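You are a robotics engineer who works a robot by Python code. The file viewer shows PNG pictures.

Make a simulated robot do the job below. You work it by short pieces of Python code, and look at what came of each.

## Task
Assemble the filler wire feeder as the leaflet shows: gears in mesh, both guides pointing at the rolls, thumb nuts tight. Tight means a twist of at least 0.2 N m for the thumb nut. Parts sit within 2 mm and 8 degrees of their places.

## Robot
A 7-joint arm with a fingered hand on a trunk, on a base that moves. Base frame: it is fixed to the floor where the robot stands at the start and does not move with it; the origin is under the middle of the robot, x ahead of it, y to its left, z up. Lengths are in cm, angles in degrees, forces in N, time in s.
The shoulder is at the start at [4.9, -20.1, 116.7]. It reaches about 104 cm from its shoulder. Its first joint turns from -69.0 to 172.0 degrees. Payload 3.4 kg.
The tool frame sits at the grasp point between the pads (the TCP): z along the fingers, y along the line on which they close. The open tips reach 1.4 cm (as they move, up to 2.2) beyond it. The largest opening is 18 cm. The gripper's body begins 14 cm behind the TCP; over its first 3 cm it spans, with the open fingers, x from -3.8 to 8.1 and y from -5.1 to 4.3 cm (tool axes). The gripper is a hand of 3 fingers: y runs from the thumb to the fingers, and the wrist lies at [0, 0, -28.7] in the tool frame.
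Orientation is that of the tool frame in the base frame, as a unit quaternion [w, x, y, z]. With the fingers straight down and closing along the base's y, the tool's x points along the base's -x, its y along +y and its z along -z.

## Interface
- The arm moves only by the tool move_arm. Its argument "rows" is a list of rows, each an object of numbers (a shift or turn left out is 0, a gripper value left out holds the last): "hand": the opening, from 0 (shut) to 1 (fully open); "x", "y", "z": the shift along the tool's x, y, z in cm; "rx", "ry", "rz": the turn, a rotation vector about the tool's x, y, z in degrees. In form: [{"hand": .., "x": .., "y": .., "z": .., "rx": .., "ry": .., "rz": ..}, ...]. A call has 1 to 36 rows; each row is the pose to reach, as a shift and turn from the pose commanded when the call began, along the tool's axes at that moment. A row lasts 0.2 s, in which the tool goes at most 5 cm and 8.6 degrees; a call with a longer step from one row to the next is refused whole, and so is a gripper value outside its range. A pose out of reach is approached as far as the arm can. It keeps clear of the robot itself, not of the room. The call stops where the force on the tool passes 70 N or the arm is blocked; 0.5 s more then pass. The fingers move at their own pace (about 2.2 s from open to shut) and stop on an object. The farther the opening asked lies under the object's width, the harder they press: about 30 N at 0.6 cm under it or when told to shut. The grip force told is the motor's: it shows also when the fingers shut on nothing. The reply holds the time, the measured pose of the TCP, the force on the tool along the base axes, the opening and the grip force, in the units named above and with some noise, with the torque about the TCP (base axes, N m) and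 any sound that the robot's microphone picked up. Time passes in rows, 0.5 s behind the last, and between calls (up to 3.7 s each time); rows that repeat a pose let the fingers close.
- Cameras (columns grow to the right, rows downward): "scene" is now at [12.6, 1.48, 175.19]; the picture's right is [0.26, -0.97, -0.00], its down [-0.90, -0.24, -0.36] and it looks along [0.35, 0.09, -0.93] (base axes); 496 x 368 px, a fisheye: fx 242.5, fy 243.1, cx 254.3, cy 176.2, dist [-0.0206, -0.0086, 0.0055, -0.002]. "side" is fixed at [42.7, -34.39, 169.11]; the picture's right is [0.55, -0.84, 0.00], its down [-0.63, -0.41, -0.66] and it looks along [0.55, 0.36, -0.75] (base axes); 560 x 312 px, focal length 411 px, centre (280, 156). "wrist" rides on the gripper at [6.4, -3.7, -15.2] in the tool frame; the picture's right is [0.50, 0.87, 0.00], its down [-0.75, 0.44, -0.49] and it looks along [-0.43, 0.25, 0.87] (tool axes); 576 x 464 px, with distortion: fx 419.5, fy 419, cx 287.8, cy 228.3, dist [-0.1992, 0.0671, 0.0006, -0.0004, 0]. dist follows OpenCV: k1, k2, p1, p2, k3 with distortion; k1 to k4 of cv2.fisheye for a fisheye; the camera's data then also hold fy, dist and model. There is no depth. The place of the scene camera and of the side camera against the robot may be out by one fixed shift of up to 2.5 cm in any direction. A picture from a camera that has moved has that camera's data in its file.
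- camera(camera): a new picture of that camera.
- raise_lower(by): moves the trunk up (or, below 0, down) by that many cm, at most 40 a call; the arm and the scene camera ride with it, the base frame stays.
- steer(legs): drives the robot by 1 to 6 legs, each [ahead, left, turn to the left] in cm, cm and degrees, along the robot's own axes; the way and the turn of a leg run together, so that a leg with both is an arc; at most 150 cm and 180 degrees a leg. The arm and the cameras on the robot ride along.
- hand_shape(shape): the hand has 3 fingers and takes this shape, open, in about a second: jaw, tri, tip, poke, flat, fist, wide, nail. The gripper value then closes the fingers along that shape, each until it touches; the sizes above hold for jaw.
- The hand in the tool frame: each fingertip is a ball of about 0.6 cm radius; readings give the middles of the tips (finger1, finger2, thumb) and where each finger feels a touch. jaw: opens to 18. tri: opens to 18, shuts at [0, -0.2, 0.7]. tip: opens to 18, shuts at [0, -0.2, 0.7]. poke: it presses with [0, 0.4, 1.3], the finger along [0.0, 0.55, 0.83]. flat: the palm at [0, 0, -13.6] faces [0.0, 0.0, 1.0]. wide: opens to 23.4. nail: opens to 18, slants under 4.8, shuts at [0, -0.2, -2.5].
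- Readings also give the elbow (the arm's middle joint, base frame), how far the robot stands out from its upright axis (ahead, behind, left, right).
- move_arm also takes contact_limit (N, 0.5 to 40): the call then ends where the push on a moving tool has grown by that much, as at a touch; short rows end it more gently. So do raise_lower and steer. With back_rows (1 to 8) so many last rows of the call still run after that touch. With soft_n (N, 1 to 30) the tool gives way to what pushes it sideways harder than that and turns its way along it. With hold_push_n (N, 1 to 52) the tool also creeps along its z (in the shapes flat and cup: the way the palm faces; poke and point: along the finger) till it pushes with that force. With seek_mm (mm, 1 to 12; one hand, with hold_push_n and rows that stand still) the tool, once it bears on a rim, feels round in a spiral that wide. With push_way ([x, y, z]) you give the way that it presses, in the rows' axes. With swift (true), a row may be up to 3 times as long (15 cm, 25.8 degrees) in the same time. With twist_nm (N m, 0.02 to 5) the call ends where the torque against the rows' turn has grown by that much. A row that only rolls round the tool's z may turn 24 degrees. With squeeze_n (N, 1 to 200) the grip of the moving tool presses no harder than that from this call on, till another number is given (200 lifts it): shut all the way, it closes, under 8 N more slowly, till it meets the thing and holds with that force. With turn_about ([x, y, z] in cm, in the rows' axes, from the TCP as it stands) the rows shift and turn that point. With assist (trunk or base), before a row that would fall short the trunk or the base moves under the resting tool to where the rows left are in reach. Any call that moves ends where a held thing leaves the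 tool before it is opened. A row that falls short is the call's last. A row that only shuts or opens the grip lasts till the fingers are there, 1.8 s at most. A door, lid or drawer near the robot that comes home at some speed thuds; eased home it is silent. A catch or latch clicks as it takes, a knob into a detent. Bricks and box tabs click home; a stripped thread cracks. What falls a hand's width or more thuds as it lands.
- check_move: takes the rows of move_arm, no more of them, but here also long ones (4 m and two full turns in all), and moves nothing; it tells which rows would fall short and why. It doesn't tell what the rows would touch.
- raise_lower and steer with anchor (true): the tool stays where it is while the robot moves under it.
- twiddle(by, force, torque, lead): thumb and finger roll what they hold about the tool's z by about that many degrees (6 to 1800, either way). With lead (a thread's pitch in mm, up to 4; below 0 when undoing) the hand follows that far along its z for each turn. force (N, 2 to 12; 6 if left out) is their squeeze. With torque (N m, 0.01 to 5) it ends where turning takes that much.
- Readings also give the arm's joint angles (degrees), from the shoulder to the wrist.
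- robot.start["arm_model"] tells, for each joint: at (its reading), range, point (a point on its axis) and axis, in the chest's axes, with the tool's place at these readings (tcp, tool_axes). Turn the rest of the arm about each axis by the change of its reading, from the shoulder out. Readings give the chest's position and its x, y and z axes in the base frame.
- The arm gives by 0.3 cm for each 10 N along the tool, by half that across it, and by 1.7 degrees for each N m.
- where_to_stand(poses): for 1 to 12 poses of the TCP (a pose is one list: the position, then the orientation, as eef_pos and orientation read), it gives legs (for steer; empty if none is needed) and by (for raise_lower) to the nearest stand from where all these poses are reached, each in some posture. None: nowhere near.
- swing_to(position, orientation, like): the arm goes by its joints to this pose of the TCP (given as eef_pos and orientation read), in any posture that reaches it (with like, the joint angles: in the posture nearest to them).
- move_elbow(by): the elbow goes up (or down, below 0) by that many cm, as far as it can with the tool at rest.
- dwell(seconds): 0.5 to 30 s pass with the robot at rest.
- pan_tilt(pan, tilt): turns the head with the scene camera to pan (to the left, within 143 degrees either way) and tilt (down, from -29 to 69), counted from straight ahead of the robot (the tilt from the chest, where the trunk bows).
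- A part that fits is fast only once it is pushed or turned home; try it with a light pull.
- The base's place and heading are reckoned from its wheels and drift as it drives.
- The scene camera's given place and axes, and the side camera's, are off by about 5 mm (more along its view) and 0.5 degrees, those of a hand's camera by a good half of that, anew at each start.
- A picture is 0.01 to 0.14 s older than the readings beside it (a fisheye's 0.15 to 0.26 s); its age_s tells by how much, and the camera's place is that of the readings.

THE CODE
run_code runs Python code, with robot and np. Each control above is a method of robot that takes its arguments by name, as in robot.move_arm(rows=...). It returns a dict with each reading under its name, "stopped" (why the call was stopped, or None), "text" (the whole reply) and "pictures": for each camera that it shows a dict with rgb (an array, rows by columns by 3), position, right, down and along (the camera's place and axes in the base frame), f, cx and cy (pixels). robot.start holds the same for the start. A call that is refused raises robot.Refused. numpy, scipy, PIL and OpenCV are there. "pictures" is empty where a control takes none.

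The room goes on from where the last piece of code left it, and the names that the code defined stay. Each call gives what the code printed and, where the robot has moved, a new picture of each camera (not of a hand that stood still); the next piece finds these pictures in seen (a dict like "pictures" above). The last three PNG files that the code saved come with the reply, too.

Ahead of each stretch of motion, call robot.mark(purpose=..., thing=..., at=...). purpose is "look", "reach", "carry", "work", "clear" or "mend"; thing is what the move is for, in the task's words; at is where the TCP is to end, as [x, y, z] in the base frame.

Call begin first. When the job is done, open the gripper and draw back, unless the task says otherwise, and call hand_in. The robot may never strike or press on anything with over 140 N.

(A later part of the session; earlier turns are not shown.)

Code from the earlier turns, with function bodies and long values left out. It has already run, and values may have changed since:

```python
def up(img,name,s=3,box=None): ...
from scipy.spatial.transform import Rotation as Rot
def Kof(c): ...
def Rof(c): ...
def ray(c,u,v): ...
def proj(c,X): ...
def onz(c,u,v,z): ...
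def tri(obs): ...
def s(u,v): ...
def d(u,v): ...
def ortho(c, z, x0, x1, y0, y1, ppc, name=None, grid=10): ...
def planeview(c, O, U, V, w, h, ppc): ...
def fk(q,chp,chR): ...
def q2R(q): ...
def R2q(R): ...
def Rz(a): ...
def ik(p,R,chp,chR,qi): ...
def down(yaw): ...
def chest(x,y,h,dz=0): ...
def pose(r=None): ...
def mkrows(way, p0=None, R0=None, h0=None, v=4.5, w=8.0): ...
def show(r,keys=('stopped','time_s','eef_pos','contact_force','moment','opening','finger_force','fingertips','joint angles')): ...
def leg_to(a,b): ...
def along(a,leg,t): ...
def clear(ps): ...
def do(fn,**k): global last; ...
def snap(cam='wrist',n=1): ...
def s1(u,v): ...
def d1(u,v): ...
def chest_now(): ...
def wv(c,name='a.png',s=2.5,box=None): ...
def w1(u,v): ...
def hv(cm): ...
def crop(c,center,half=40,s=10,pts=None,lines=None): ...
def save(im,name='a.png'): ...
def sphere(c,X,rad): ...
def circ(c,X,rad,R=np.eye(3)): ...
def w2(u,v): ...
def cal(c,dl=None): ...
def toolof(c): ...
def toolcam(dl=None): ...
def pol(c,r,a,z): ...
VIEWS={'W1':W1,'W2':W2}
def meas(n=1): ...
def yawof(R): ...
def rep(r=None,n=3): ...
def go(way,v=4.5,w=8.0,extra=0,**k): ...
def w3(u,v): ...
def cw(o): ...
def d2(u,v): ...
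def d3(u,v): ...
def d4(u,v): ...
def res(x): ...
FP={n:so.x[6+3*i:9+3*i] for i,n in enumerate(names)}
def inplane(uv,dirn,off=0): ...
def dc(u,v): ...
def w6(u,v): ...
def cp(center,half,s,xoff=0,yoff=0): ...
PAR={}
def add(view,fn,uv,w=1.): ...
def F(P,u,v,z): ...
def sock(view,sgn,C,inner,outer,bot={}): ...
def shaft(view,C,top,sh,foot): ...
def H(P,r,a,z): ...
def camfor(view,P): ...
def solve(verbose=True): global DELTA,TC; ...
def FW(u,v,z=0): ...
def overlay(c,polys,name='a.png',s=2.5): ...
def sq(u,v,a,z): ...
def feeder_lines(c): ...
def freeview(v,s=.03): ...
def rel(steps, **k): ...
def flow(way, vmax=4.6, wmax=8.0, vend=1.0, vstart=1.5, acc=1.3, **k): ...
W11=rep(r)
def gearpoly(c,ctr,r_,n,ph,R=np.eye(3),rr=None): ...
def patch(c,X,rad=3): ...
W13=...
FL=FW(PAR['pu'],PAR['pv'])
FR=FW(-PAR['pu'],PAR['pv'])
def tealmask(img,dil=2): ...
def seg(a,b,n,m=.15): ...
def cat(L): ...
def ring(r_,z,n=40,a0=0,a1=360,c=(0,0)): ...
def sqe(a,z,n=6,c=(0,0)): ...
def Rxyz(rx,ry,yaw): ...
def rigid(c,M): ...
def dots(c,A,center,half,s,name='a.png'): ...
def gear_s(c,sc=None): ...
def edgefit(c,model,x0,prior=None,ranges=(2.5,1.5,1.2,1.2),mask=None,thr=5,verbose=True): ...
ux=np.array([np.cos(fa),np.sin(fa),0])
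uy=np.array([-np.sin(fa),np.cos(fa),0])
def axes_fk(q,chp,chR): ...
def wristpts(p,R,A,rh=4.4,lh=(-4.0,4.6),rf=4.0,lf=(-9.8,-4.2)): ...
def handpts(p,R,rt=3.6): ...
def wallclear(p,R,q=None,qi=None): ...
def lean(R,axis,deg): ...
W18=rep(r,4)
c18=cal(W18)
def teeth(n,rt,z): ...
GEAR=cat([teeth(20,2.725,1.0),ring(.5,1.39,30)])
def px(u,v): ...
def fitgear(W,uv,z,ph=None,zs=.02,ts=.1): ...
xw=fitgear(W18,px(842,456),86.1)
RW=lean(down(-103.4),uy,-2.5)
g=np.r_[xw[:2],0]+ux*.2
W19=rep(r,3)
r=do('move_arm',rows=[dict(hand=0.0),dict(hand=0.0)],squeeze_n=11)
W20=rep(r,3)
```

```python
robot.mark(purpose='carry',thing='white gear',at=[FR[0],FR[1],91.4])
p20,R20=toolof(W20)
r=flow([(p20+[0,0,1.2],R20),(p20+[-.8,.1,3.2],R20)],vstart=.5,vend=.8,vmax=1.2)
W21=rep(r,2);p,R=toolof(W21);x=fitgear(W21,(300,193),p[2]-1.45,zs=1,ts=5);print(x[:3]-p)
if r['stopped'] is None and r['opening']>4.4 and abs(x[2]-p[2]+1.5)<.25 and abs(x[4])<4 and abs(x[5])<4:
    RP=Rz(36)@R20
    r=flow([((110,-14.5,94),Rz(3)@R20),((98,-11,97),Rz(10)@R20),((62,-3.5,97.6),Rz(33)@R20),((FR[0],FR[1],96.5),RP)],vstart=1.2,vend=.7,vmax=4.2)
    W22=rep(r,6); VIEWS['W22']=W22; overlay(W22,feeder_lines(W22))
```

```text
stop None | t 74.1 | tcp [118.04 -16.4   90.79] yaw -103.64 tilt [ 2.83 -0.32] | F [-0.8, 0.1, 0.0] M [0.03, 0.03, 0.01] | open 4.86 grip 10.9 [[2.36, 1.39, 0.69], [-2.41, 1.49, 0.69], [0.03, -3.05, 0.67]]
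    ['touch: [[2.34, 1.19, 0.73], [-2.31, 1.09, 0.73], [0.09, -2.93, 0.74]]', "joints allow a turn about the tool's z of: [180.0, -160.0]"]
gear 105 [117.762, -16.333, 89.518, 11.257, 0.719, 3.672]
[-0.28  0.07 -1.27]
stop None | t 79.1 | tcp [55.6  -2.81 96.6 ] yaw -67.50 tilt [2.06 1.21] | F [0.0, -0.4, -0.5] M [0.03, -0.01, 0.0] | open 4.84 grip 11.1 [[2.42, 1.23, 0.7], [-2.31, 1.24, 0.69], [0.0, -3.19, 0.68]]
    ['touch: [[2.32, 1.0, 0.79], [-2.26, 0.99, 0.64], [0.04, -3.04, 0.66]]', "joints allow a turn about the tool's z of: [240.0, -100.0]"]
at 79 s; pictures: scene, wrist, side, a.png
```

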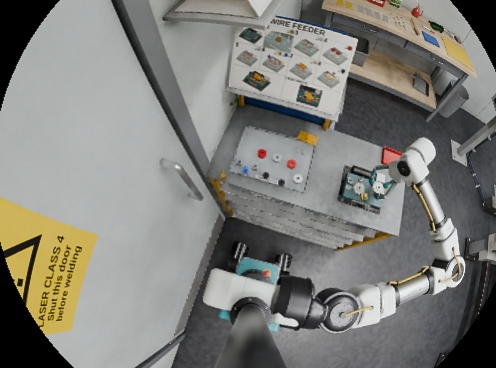

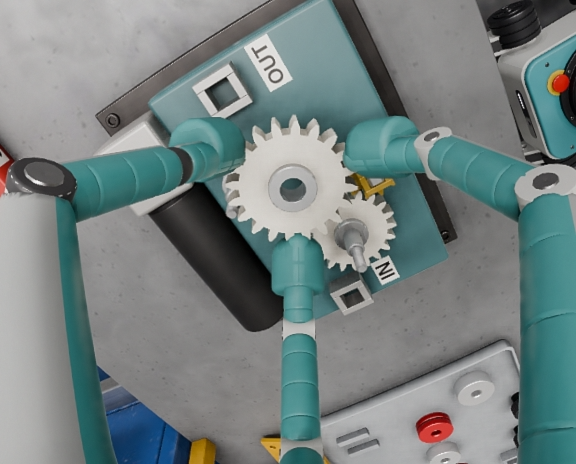

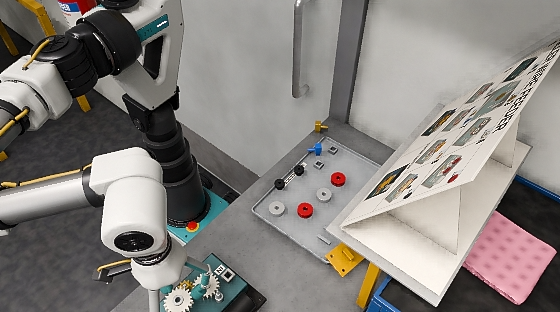

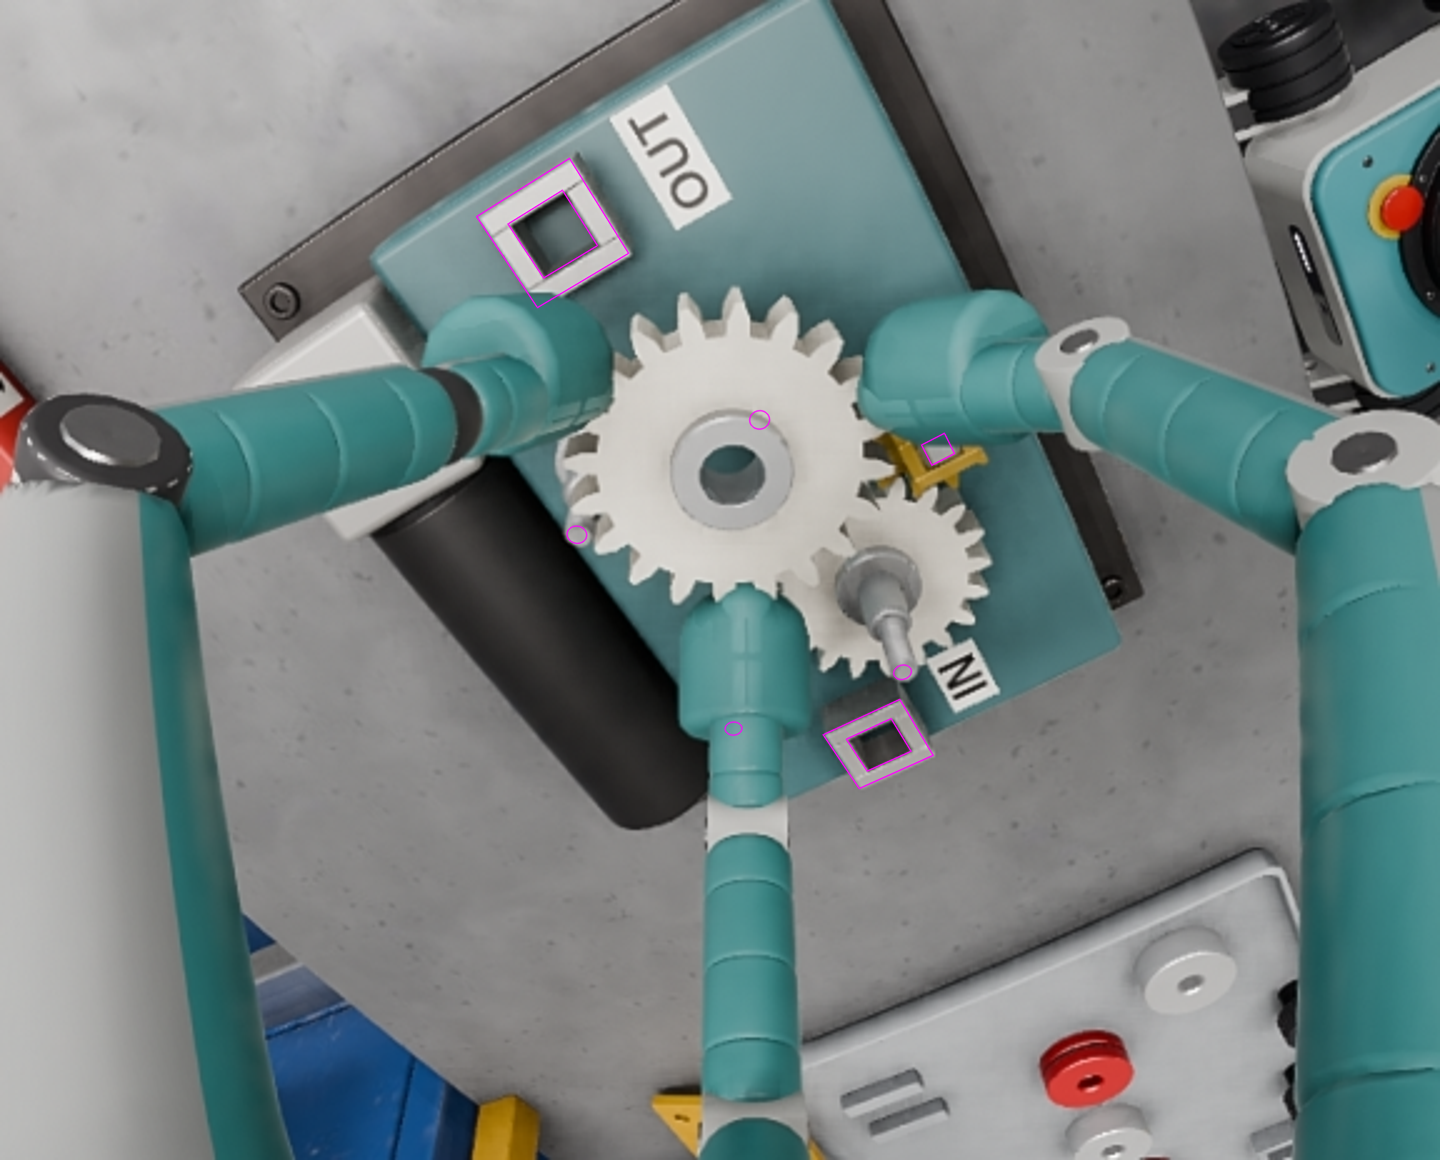

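```python
hs=PAR['zs']-PAR['z0']
def socks(sg=(1,-1)): return cat([sqe(PAR[a],hs,7,(s_*PAR['su'],PAR['sv'])) for s_ in sg for a in('si','so')])
def fitfeed(W,M=None,zs=.05,x0=None):
    M=M or socks()
    return edgefit(W,rigid(cal(W),M),x0 if x0 is not None else [PAR['fx'],PAR['fy'],PAR['z0'],PAR['fa'],0,0],prior=[1,1,zs,1,.05,.05],ranges=(4,2.5,1.5,1.2))
def FP_(xf,u,v,h=0): return xf[:3]+Rz(xf[3])@np.array([u,v,h])
xf=fitfeed(W22); fitfeed(W22,zs=1)
p22,R22=toolof(W22)
xg=fitgear(W22,px(732,473),p22[2]-1.45,zs=1,ts=5)
print('post',FP_(xf,-PAR['pu'],PAR['pv']),'phase',(xg[3]-xf[3])%18, xg[:3]-p22)
c22=cal(W22)
dots(W22,np.vstack([rigid(c22,GEAR)(xg)[0],rigid(c22,socks())(xf)[0]]),(285,190),135,5);
```

```text
fit [59.101, -0.347, 89.975, -7.831, 0.001, 0.011] n 110 / 112 med 0.07
fit [59.101, -0.347, 89.973, -7.831, -0.001, 0.009] n 110 / 112 med 0.08
gear 179 [55.296, -3.05, 95.049, 13.87, -1.874, -0.319]
post [55.79 -2.55 89.97] phase 3.7009728527597865 [-0.3  -0.24 -1.55]
at 79 s; pictures: a.png
```

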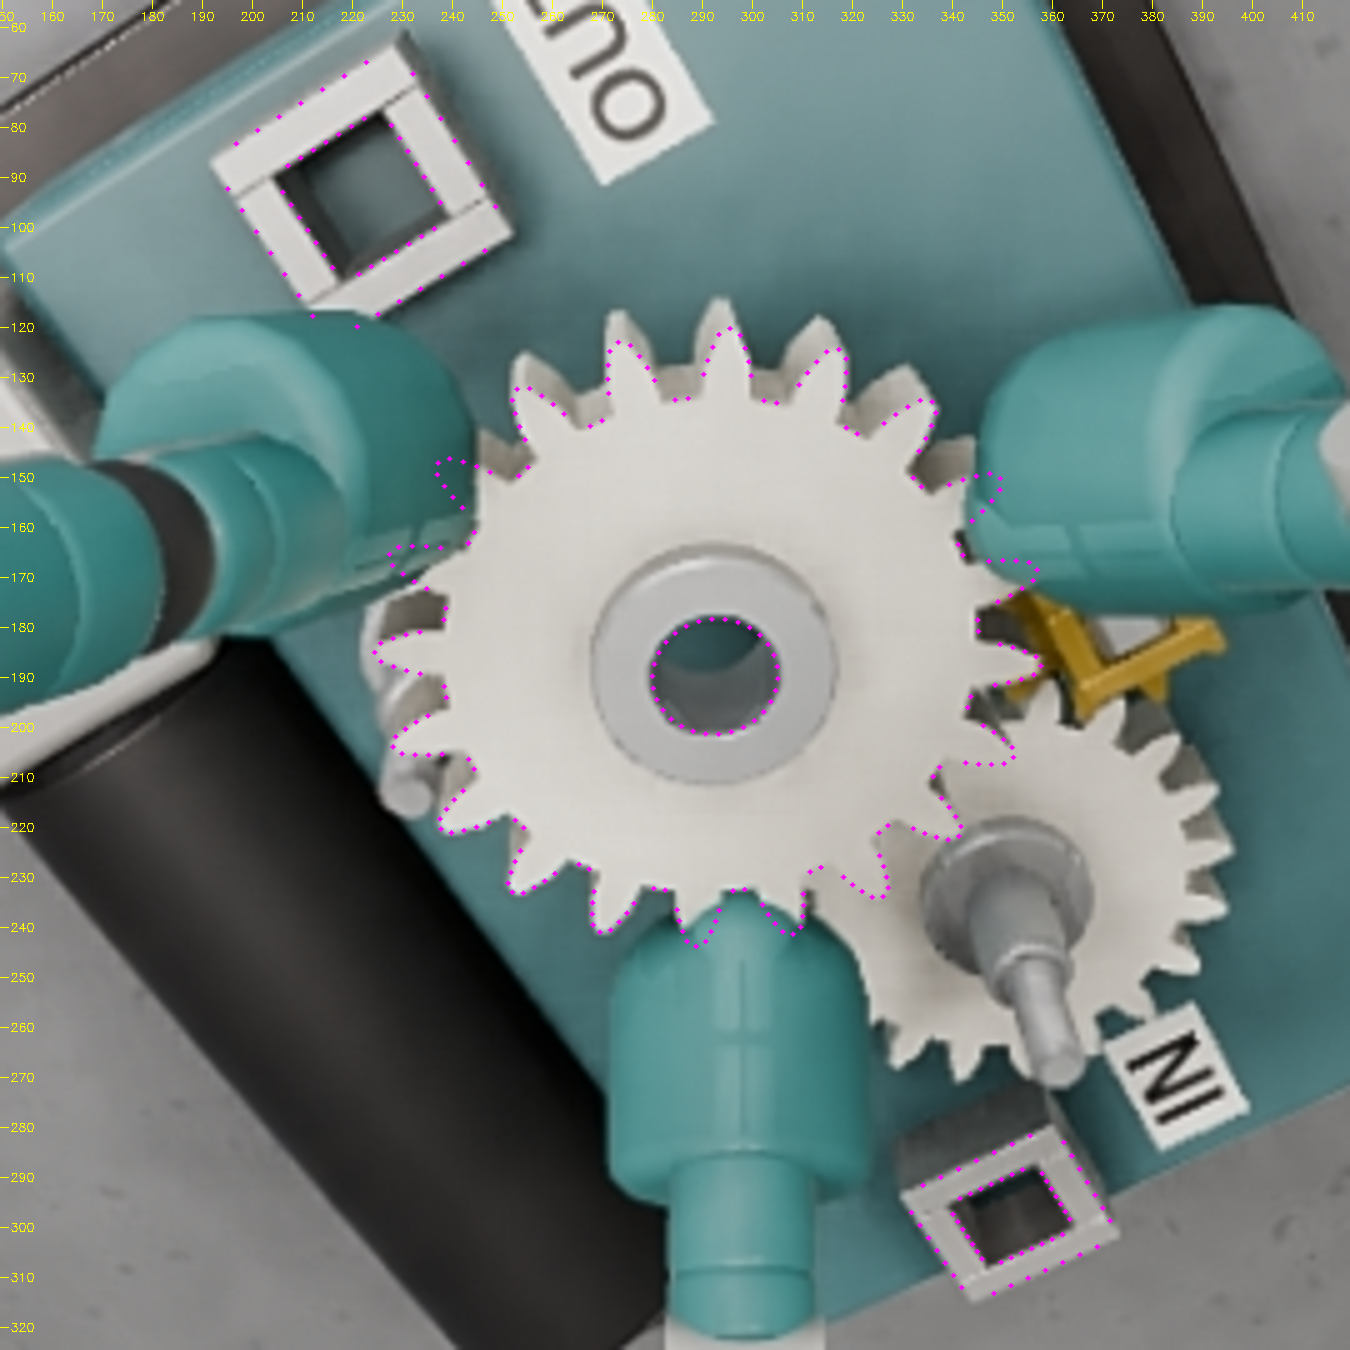

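```python
def place_rows(p,R,ctr,goal,dR,zs,**k):
    # move the held part's point ctr to goal xy, turning by dR about it; zs: list of (z of the point, speed)
    R2=dR@R;off=dR@(ctr-p)
    way=[(np.array([goal[0],goal[1],z])-off,R2,None,v) for z,v in zs]
    return do('move_arm',rows=mkrows(way,p,R),**k)
post=FP_(xf,-PAR['pu'],PAR['pv'])
dR=Rot.from_rotvec(np.radians([1.6,.3,0])).as_matrix()
r=place_rows(p22,R22,xg[:3],post,dR,[(94.5,.45),(93.4,.35),(91.35,.45)],contact_limit=8)
W23=rep(r,6); VIEWS['W23']=W23; p23,R23=toolof(W23); c23=cal(W23)
xf=fitfeed(W23,zs=.3); post=FP_(xf,-PAR['pu'],PAR['pv'])
uv=proj(c23,[post[0],post[1],p23[2]-.15])[0]
xg=fitgear(W23,uv,p23[2]-1.5,zs=1,ts=5)
print('post',post,'phase',(xg[3]-xf[3])%18, xg[:3]-p23)
dots(W23,np.vstack([rigid(c23,GEAR)(xg)[0],rigid(c23,socks())(xf)[0]]),(305,200),140,5);
```

```text
stop None | t 81.8 | tcp [56.19 -2.34 92.92] yaw -67.59 tilt [1.99 2.84] | F [0.0, 0.3, -1.0] M [0.04, 0.0, 0.0] | open 4.86 grip 11.0 [[2.42, 1.23, 0.7], [-2.3, 1.23, 0.71], [0.0, -3.19, 0.68]]
    ['touch: [[2.38, 0.87, 0.88], [-2.21, 0.95, 0.68], [-0.02, -3.08, 0.75]]', "joints allow a turn about the tool's z of: [240.0, -100.0]"]
fit [59.149, -0.356, 89.937, -7.887, -0.001, 0.002] n 96 / 112 med 0.16
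gear 176 [55.846, -2.54, 91.362, 14.168, -0.31, -0.248]
post [55.83 -2.56 89.94] phase 4.0557820607362345 [-0.34 -0.2  -1.56]
at 82 s; pictures: scene, wrist, side, a.png
```

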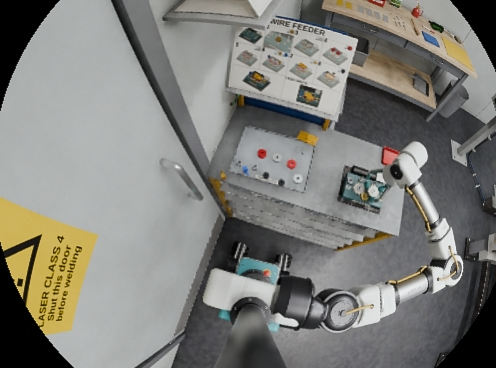

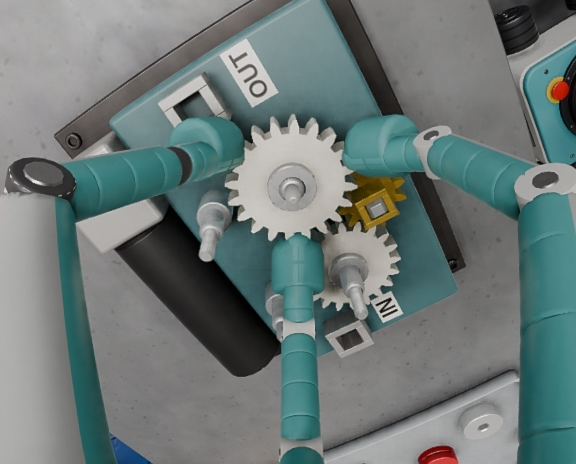

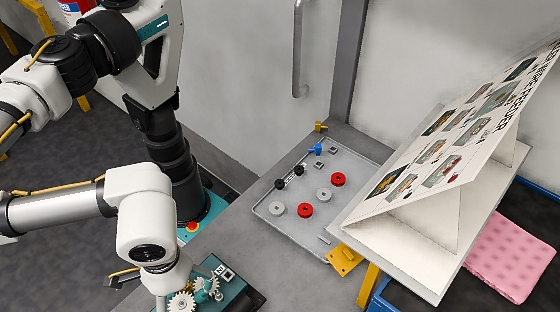

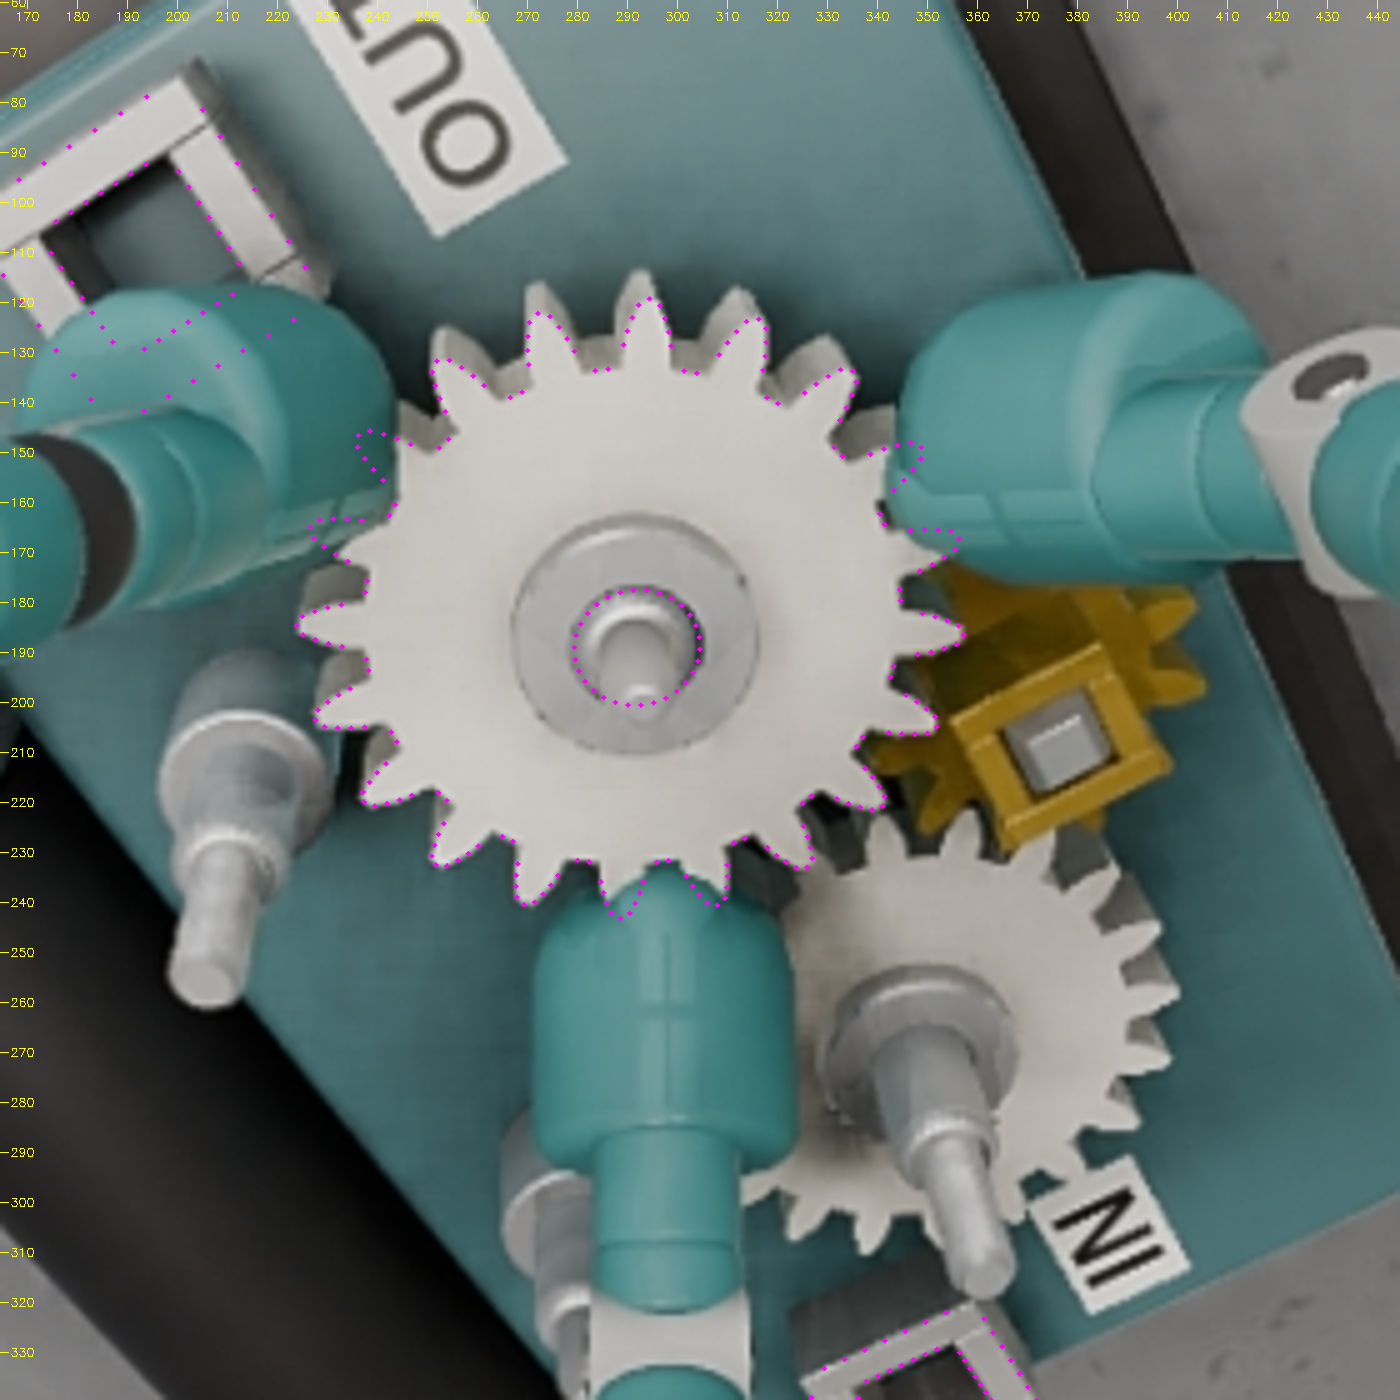

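```python
r=rel([(0,0,-.2,-.5,None,.2),(0,0,-1.35,-.5,None,.2)],contact_limit=5)
W24=rep(r,6); VIEWS['W24']=W24; p24,R24=toolof(W24); c24=cal(W24)
xf=fitfeed(W24,zs=.3); post=FP_(xf,-PAR['pu'],PAR['pv'])
uv=proj(c24,[post[0],post[1],p24[2]-.15])[0]
xg=fitgear(W24,uv,p24[2]-1.5,zs=1,ts=5)
print('post',post,'phase',(xg[3]-xf[3])%18, xg[:3]-p24)
save(crop(W24,(305,200),140,5))
```

```text
stop None | t 83.5 | tcp [56.22 -2.38 91.88] yaw -67.67 tilt [1.96 2.85] | F [1.1, 0.0, 1.1] M [0.01, 0.07, 0.03] | open 4.86 grip 10.6 [[2.42, 1.23, 0.7], [-2.3, 1.23, 0.71], [0.0, -3.19, 0.68]]
    ['touch: [[2.51, 0.91, 0.74], [-2.33, 1.01, 0.62], [-0.01, -3.11, 0.75]]', "joints allow a turn about the tool's z of: [240.0, -100.0]"]
fit [59.17, -0.371, 90.014, -7.961, -0.002, -0.0] n 95 / 112 med 0.09
gear 181 [55.872, -2.576, 90.323, 14.101, -0.293, -0.306]
post [55.85 -2.57 90.01] phase 4.062262569615516 [-0.35 -0.2  -1.56]
at 84 s; pictures: scene, wrist, side, a.png
```

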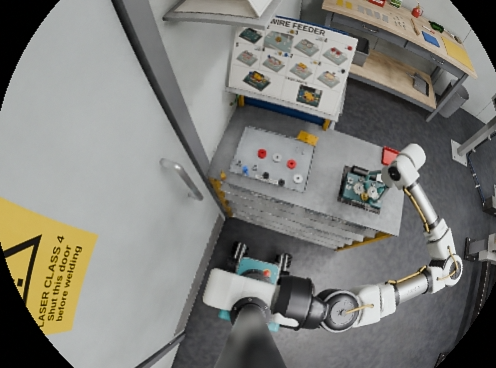

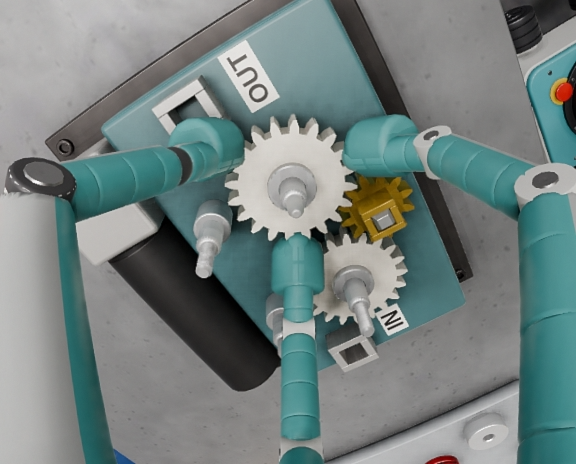

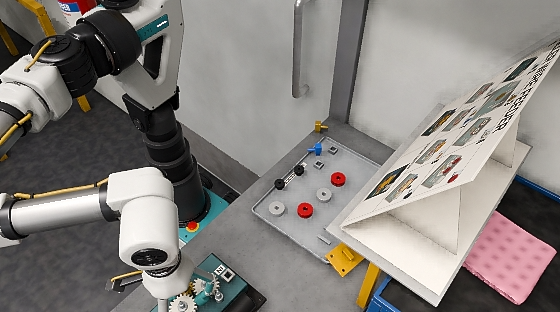

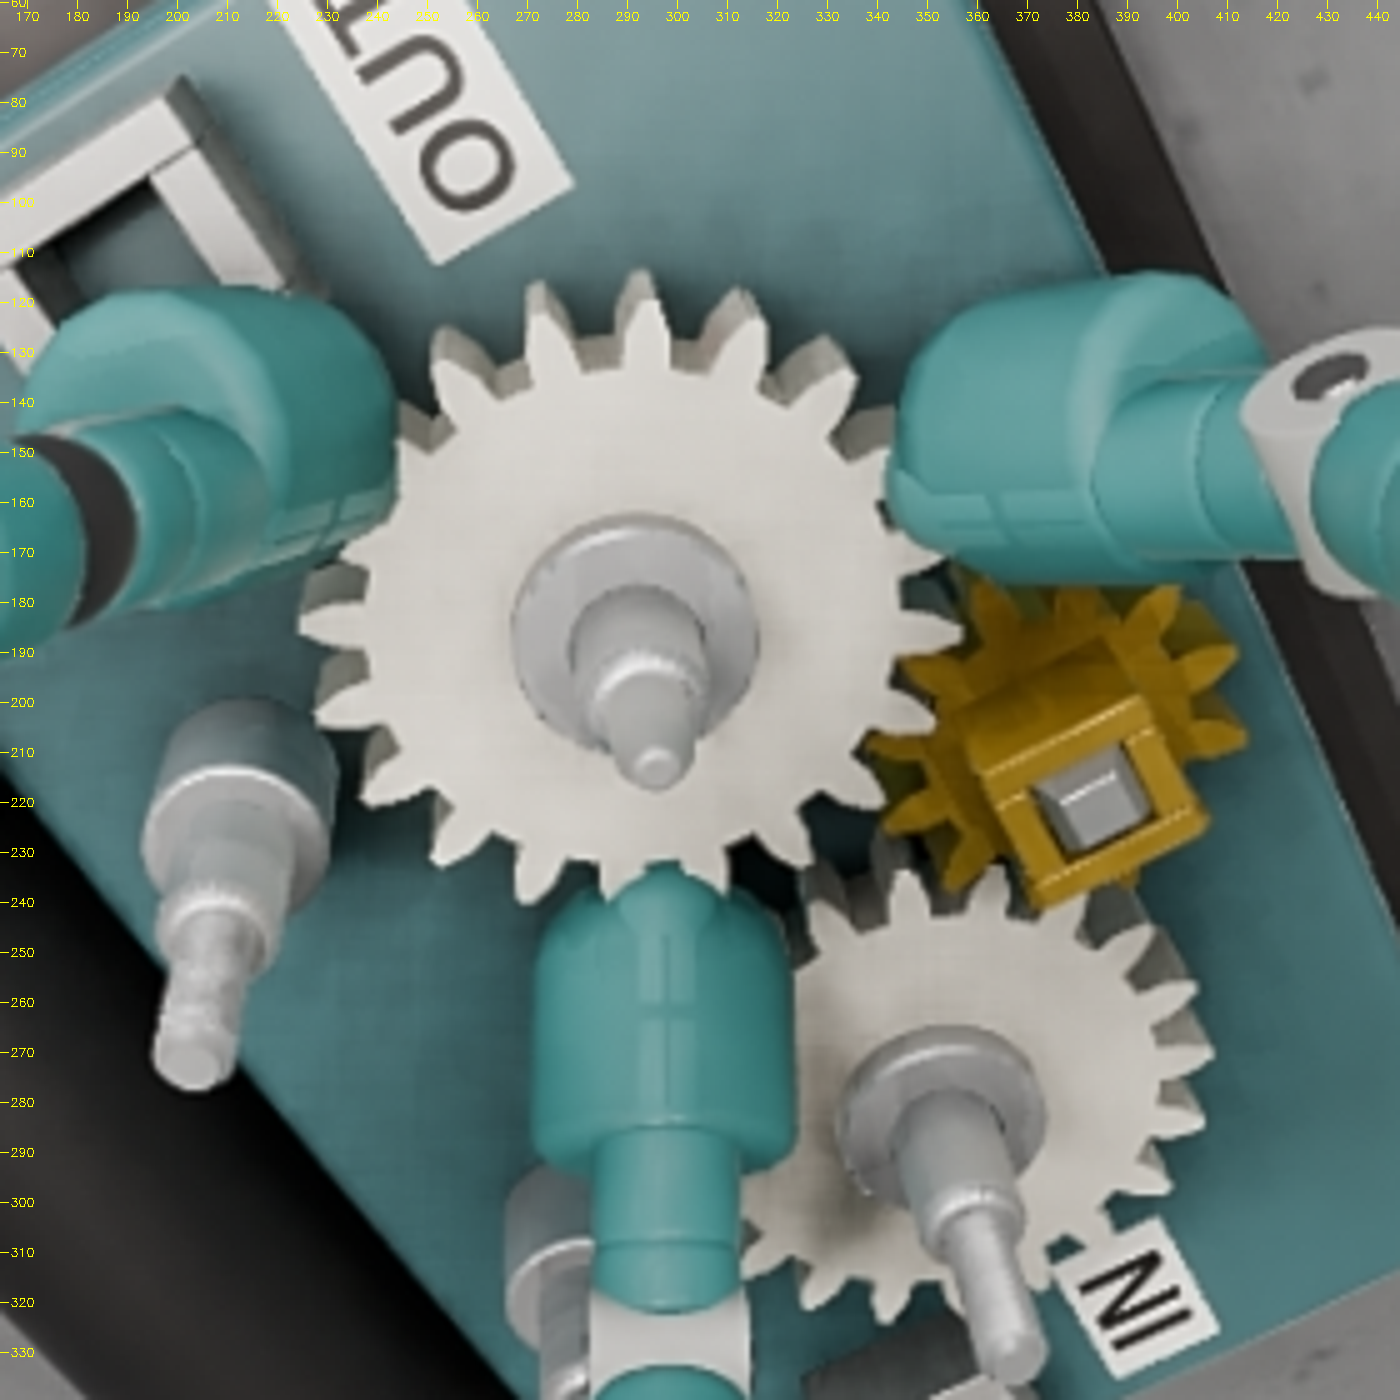

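```python
robot.mark(purpose='clear',thing='white gear',at=[55.9,-2.55,97])
r=rel([(0,0,0,0,hv(5.7),1),(-.15,-.08,.3,0,hv(5.7),1),(-.3,-.17,.8,0,hv(5.7),1),(-.3,-.17,2,0,hv(5.7),1),(-.3,-.17,5.0,0,hv(5.7),2)])
W25=rep(r,6); VIEWS['W25']=W25; c25=cal(W25)
xf=fitfeed(W25,zs=.3)
for s_ in(1,-1):
    post=FP_(xf,s_*PAR['pu'],PAR['pv']);x=fitgear(W25,proj(c25,post+[0,0,1.39])[0],post[2],zs=1,ts=3);print(x[:3]-post,(x[3]-xf[3])%18)
wv(W25)
```

```text
stop None | t 86.1 | tcp [56.04 -2.54 96.64] yaw -68.08 tilt [2.01 2.79] | F [0.0, -0.2, 0.1] M [-0.02, 0.01, -0.02] | open 5.73 grip 0.1 [[2.98, 1.73, 0.67], [-3.09, 1.6, 0.7], [-0.04, -3.56, 0.74]]
    ["joints allow a turn about the tool's z of: [240.0, -100.0]"]
fit [59.166, -0.396, 90.059, -7.873, -0.001, 0.003] n 109 / 112 med 0.08
gear 190 [61.787, -3.42, 90.041, 10.385, 0.04, 0.001]
[ 0.03 -0.   -0.02] 0.25782939381496917
gear 213 [55.826, -2.611, 90.062, -1.842, 0.051, -0.131]
[-0.03 -0.01  0.  ] 6.030832783246163
at 86 s; pictures: scene, wrist, side, a.png
```

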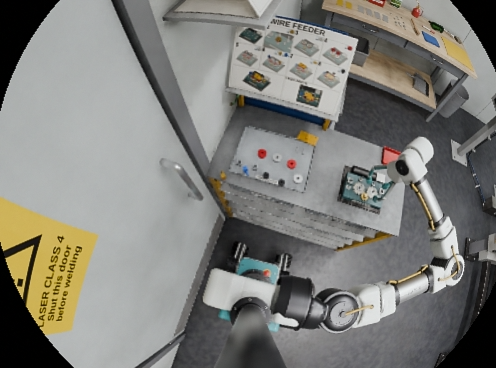

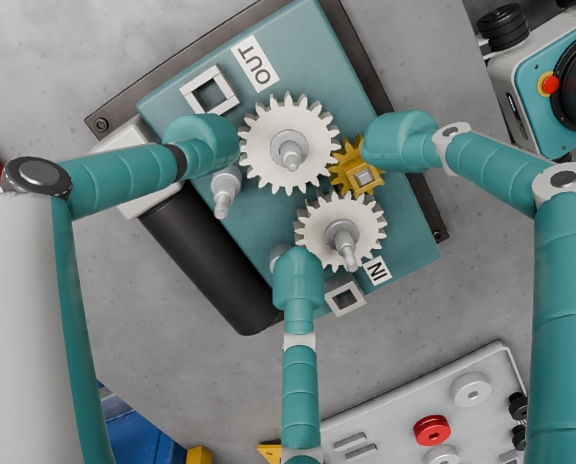

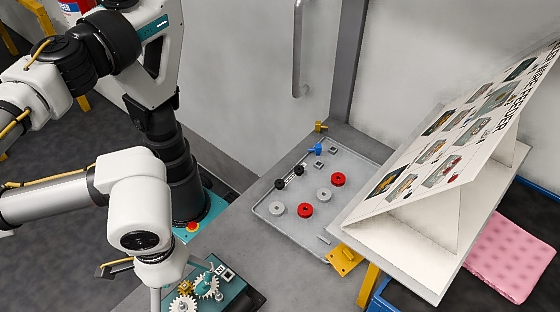

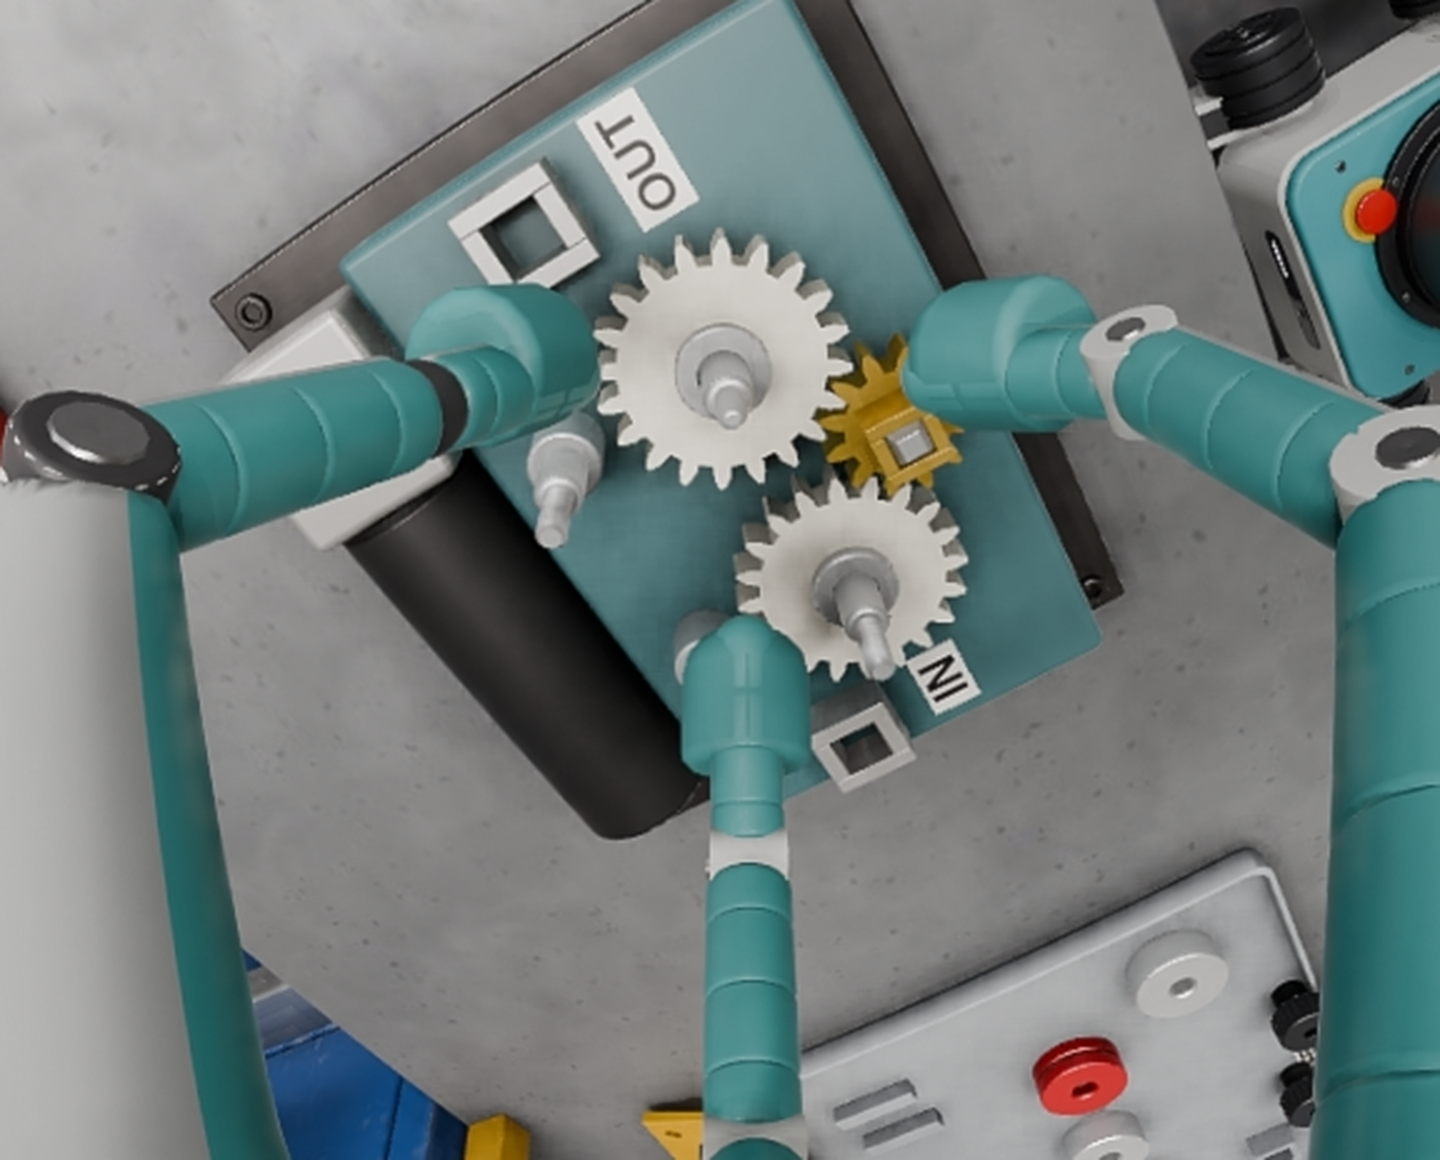

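```python
YR=-68.
g=FP['red2'];robot.mark(purpose='reach',thing='red roll',at=[g[0],g[1],88.0])
r=flow([((64,-4,97.2),YR,hv(4.8)),((84,-9,94.5),YR,hv(4.8)),((g[0],g[1],90.9),YR,hv(4.8))])
W26=rep(r,4); VIEWS['W26']=W26; c=cal(W26)
def rollm(c):
    def f(x):
        M=cat([ring(x[5],0,60),ring(x[6],0,30)]);R=Rxyz(x[3],x[4],0);return proj(c,M[0]@R.T+x[:3]),proj(c,M[1]@R.T+x[:3])
    return f
x=edgefit(W26,rollm(c),[g[0]+.1,g[1],87.85,0,0,1.8,.5],prior=[1,1,.01,.1,.1,.2,.1],ranges=(5,3,1.5,1.2))
dots(W26,rollm(c)(x)[0],(300,170),80,7);
```

```text
stop None | t 89.2 | tcp [90.31 -9.81 90.79] yaw -67.82 tilt [-0.24  0.17] | F [0.7, 0.9, 0.0] M [-0.01, -0.03, -0.02] | open 4.72 grip 0.0 [[2.59, 1.47, 0.71], [-2.61, 1.53, 0.73], [-0.06, -2.99, 0.68]]
    ["joints allow a turn about the tool's z of: [200.0, -130.0]"]
fit [90.418, -9.962, 87.85, -0.008, -0.012, 1.871, 0.568] n 90 / 90 med 0.20
at 89 s; pictures: scene, wrist, side, a.png
```

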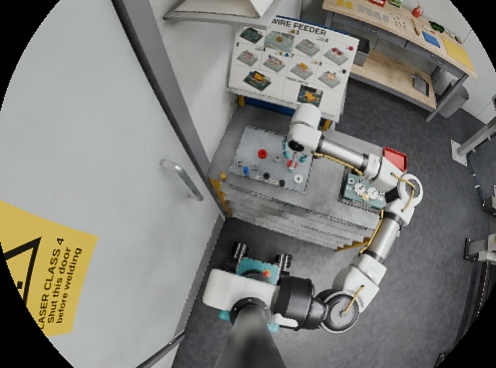

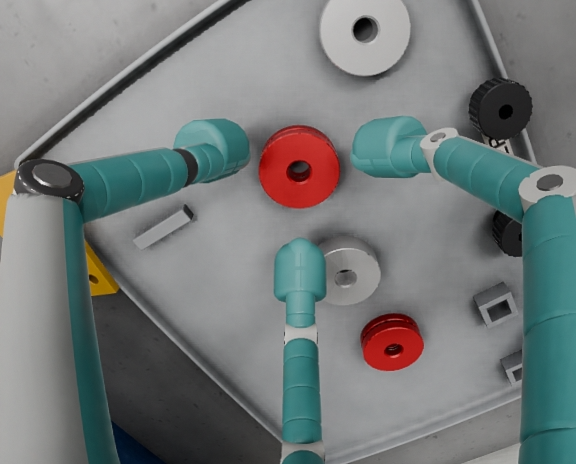

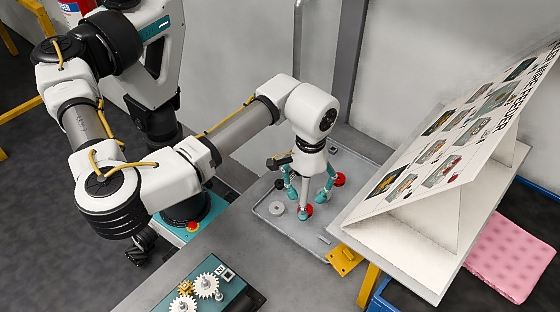

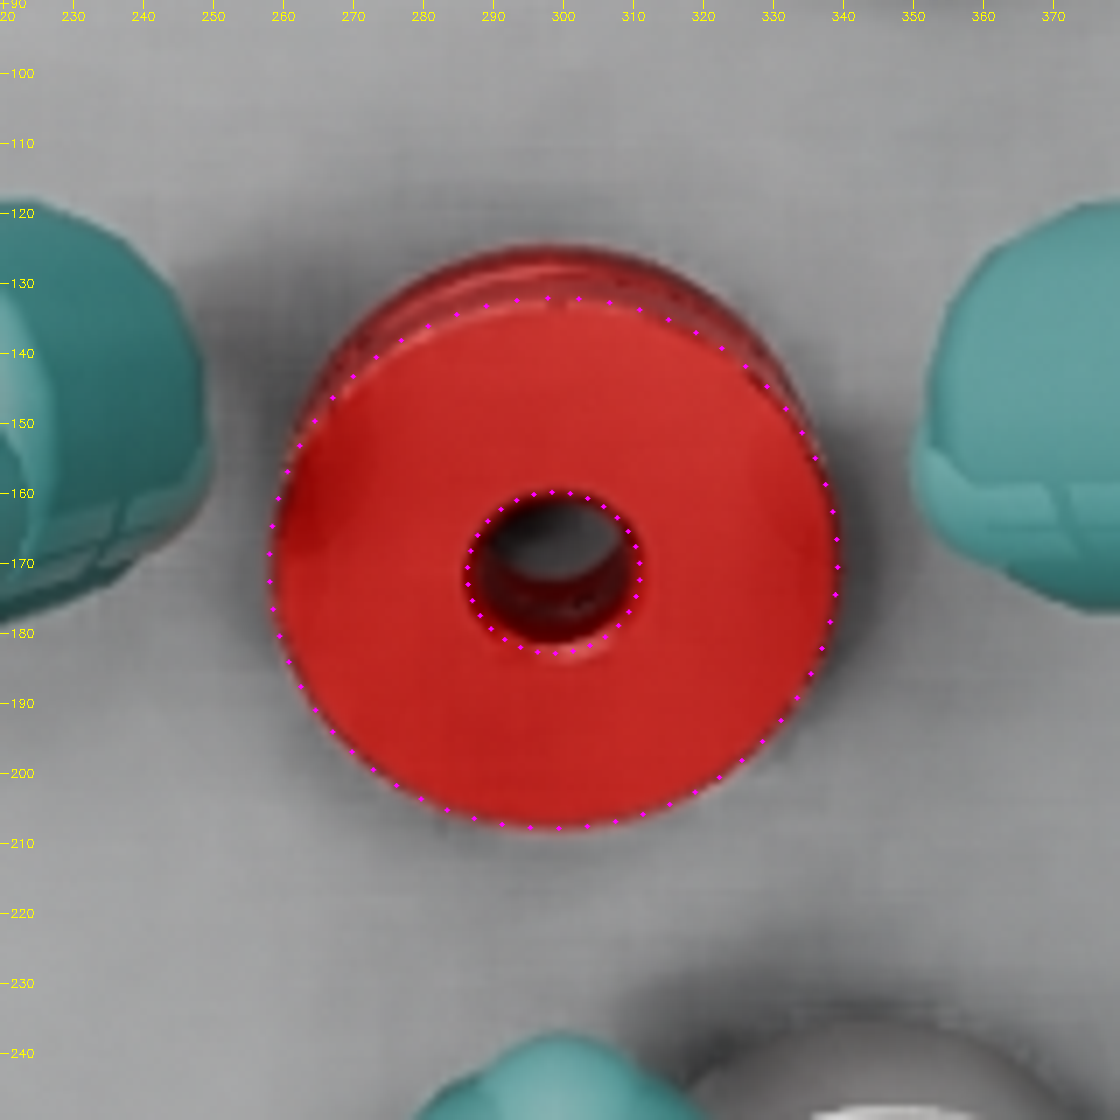

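```python
def rollm2(c,ro,ri):
    M=cat([ring(ro,0,60),ring(ri,0,30)])
    def f(x):
        R=Rxyz(x[3],x[4],0);return proj(c,M[0]@R.T+x[:3]),proj(c,M[1]@R.T+x[:3])
    return f
def grasp_round(g,z,yaw,sq,wmin,wmax):
    r=go([((g[0],g[1],z+1.1),down(yaw),None,.9),((g[0],g[1],z),down(yaw),None,.4)],contact_limit=4);rep(r,1)
    assert r['stopped'] is None
    r=do('move_arm',rows=[dict(hand=0.0),dict(hand=0.0)],squeeze_n=sq);W=rep(r,3)
    assert wmin<r['opening']<wmax, 'grip width'
    return W
W27=grasp_round(x[:2],88.0,YR,11,3.2,4.1);p,R=toolof(W27)
xr=edgefit(W27,rollm2(cal(W27),1.87,.57),[p[0],p[1],87.85,0,0],prior=[1,1,1,3,3],ranges=(6,3,1.5,1.2));inh=R.T@(xr[:3]-p);print(inh)
robot.mark(purpose='carry',thing='red roll',at=[FL[0],FL[1],93])
r=flow([(p+[-.1,0,1.5],YR),((87,-9,93),YR),((68,-4.5,97.5),YR),((FL[0],FL[1],96.7),YR)],vstart=.8,vend=.7)
W28=rep(r,6);VIEWS['W28']=W28;p,R=toolof(W28);c=cal(W28)
xf=fitfeed(W28,zs=.05);post=FP_(xf,PAR['pu'],PAR['pv'])
xr=edgefit(W28,rollm2(c,1.87,.57),[*(p+R@inh),0,0],prior=[1,1,.3,3,3],ranges=(6,3,1.5,1.2));print(R.T@(xr[:3]-p),post)
dots(W28,np.vstack([rollm2(c,1.87,.57)(xr)[0],rigid(c,socks())(xf)[0]]),(285,150),150,5);
```

```text
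stop None | t 90.9 | tcp [90.3  -9.95 88.12] yaw -67.73 tilt [-0.08 -0.16] | F [0.6, 0.8, -0.5] M [0.0, -0.01, 0.02] | open 4.72 grip 0.1 [[2.59, 1.47, 0.71], [-2.61, 1.53, 0.73], [-0.06, -2.99, 0.68]]
    ["joints allow a turn about the tool's z of: [200.0, -130.0]"]
stop None | t 92.3 | tcp [90.29 -9.95 88.1 ] yaw -67.74 tilt [-0.07 -0.18] | F [-0.6, 0.3, -0.2] M [0.01, 0.0, 0.02] | open 3.48 grip 8.3 [[2.0, 1.1, 0.68], [-1.87, 1.16, 0.74], [0.02, -2.24, 0.61]]
    ['mean force: [0.04, -0.17, 0.27]', 'touch: [[1.71, 0.94, 0.65], [-1.56, 1.02, 0.65], [-0.04, -1.75, 0.66]]', "joints allow a turn about the tool's z of: [200.0, -130.0]"]
fit [90.346, -9.981, 87.957, -0.716, 0.716] n 79 / 90 med 0.15
[-0.05  0.04  0.14]
stop None | t 95.4 | tcp [61.73 -3.3  96.54] yaw -68.14 tilt [0.3  0.11] | F [0.7, 0.5, -0.9] M [-0.02, -0.02, 0.01] | open 3.45 grip 10.9 [[1.96, 1.1, 0.8], [-2.01, 1.05, 0.68], [0.02, -2.24, 0.61]]
    ['touch: [[1.59, 0.92, 0.7], [-1.63, 1.03, 0.63], [-0.05, -1.83, 0.6]]', "joints allow a turn about the tool's z of: [230.0, -110.0]"]
fit [59.16, -0.352, 89.995, -7.751, -0.001, -0.001] n 21 / 112 med 0.07
fit [61.825, -3.382, 96.391, 0.288, 2.663] n 76 / 90 med 0.19
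[-0.11  0.06  0.15] [61.76 -3.37 90.  ]
at 95 s; pictures: scene, wrist, side, a.png
```

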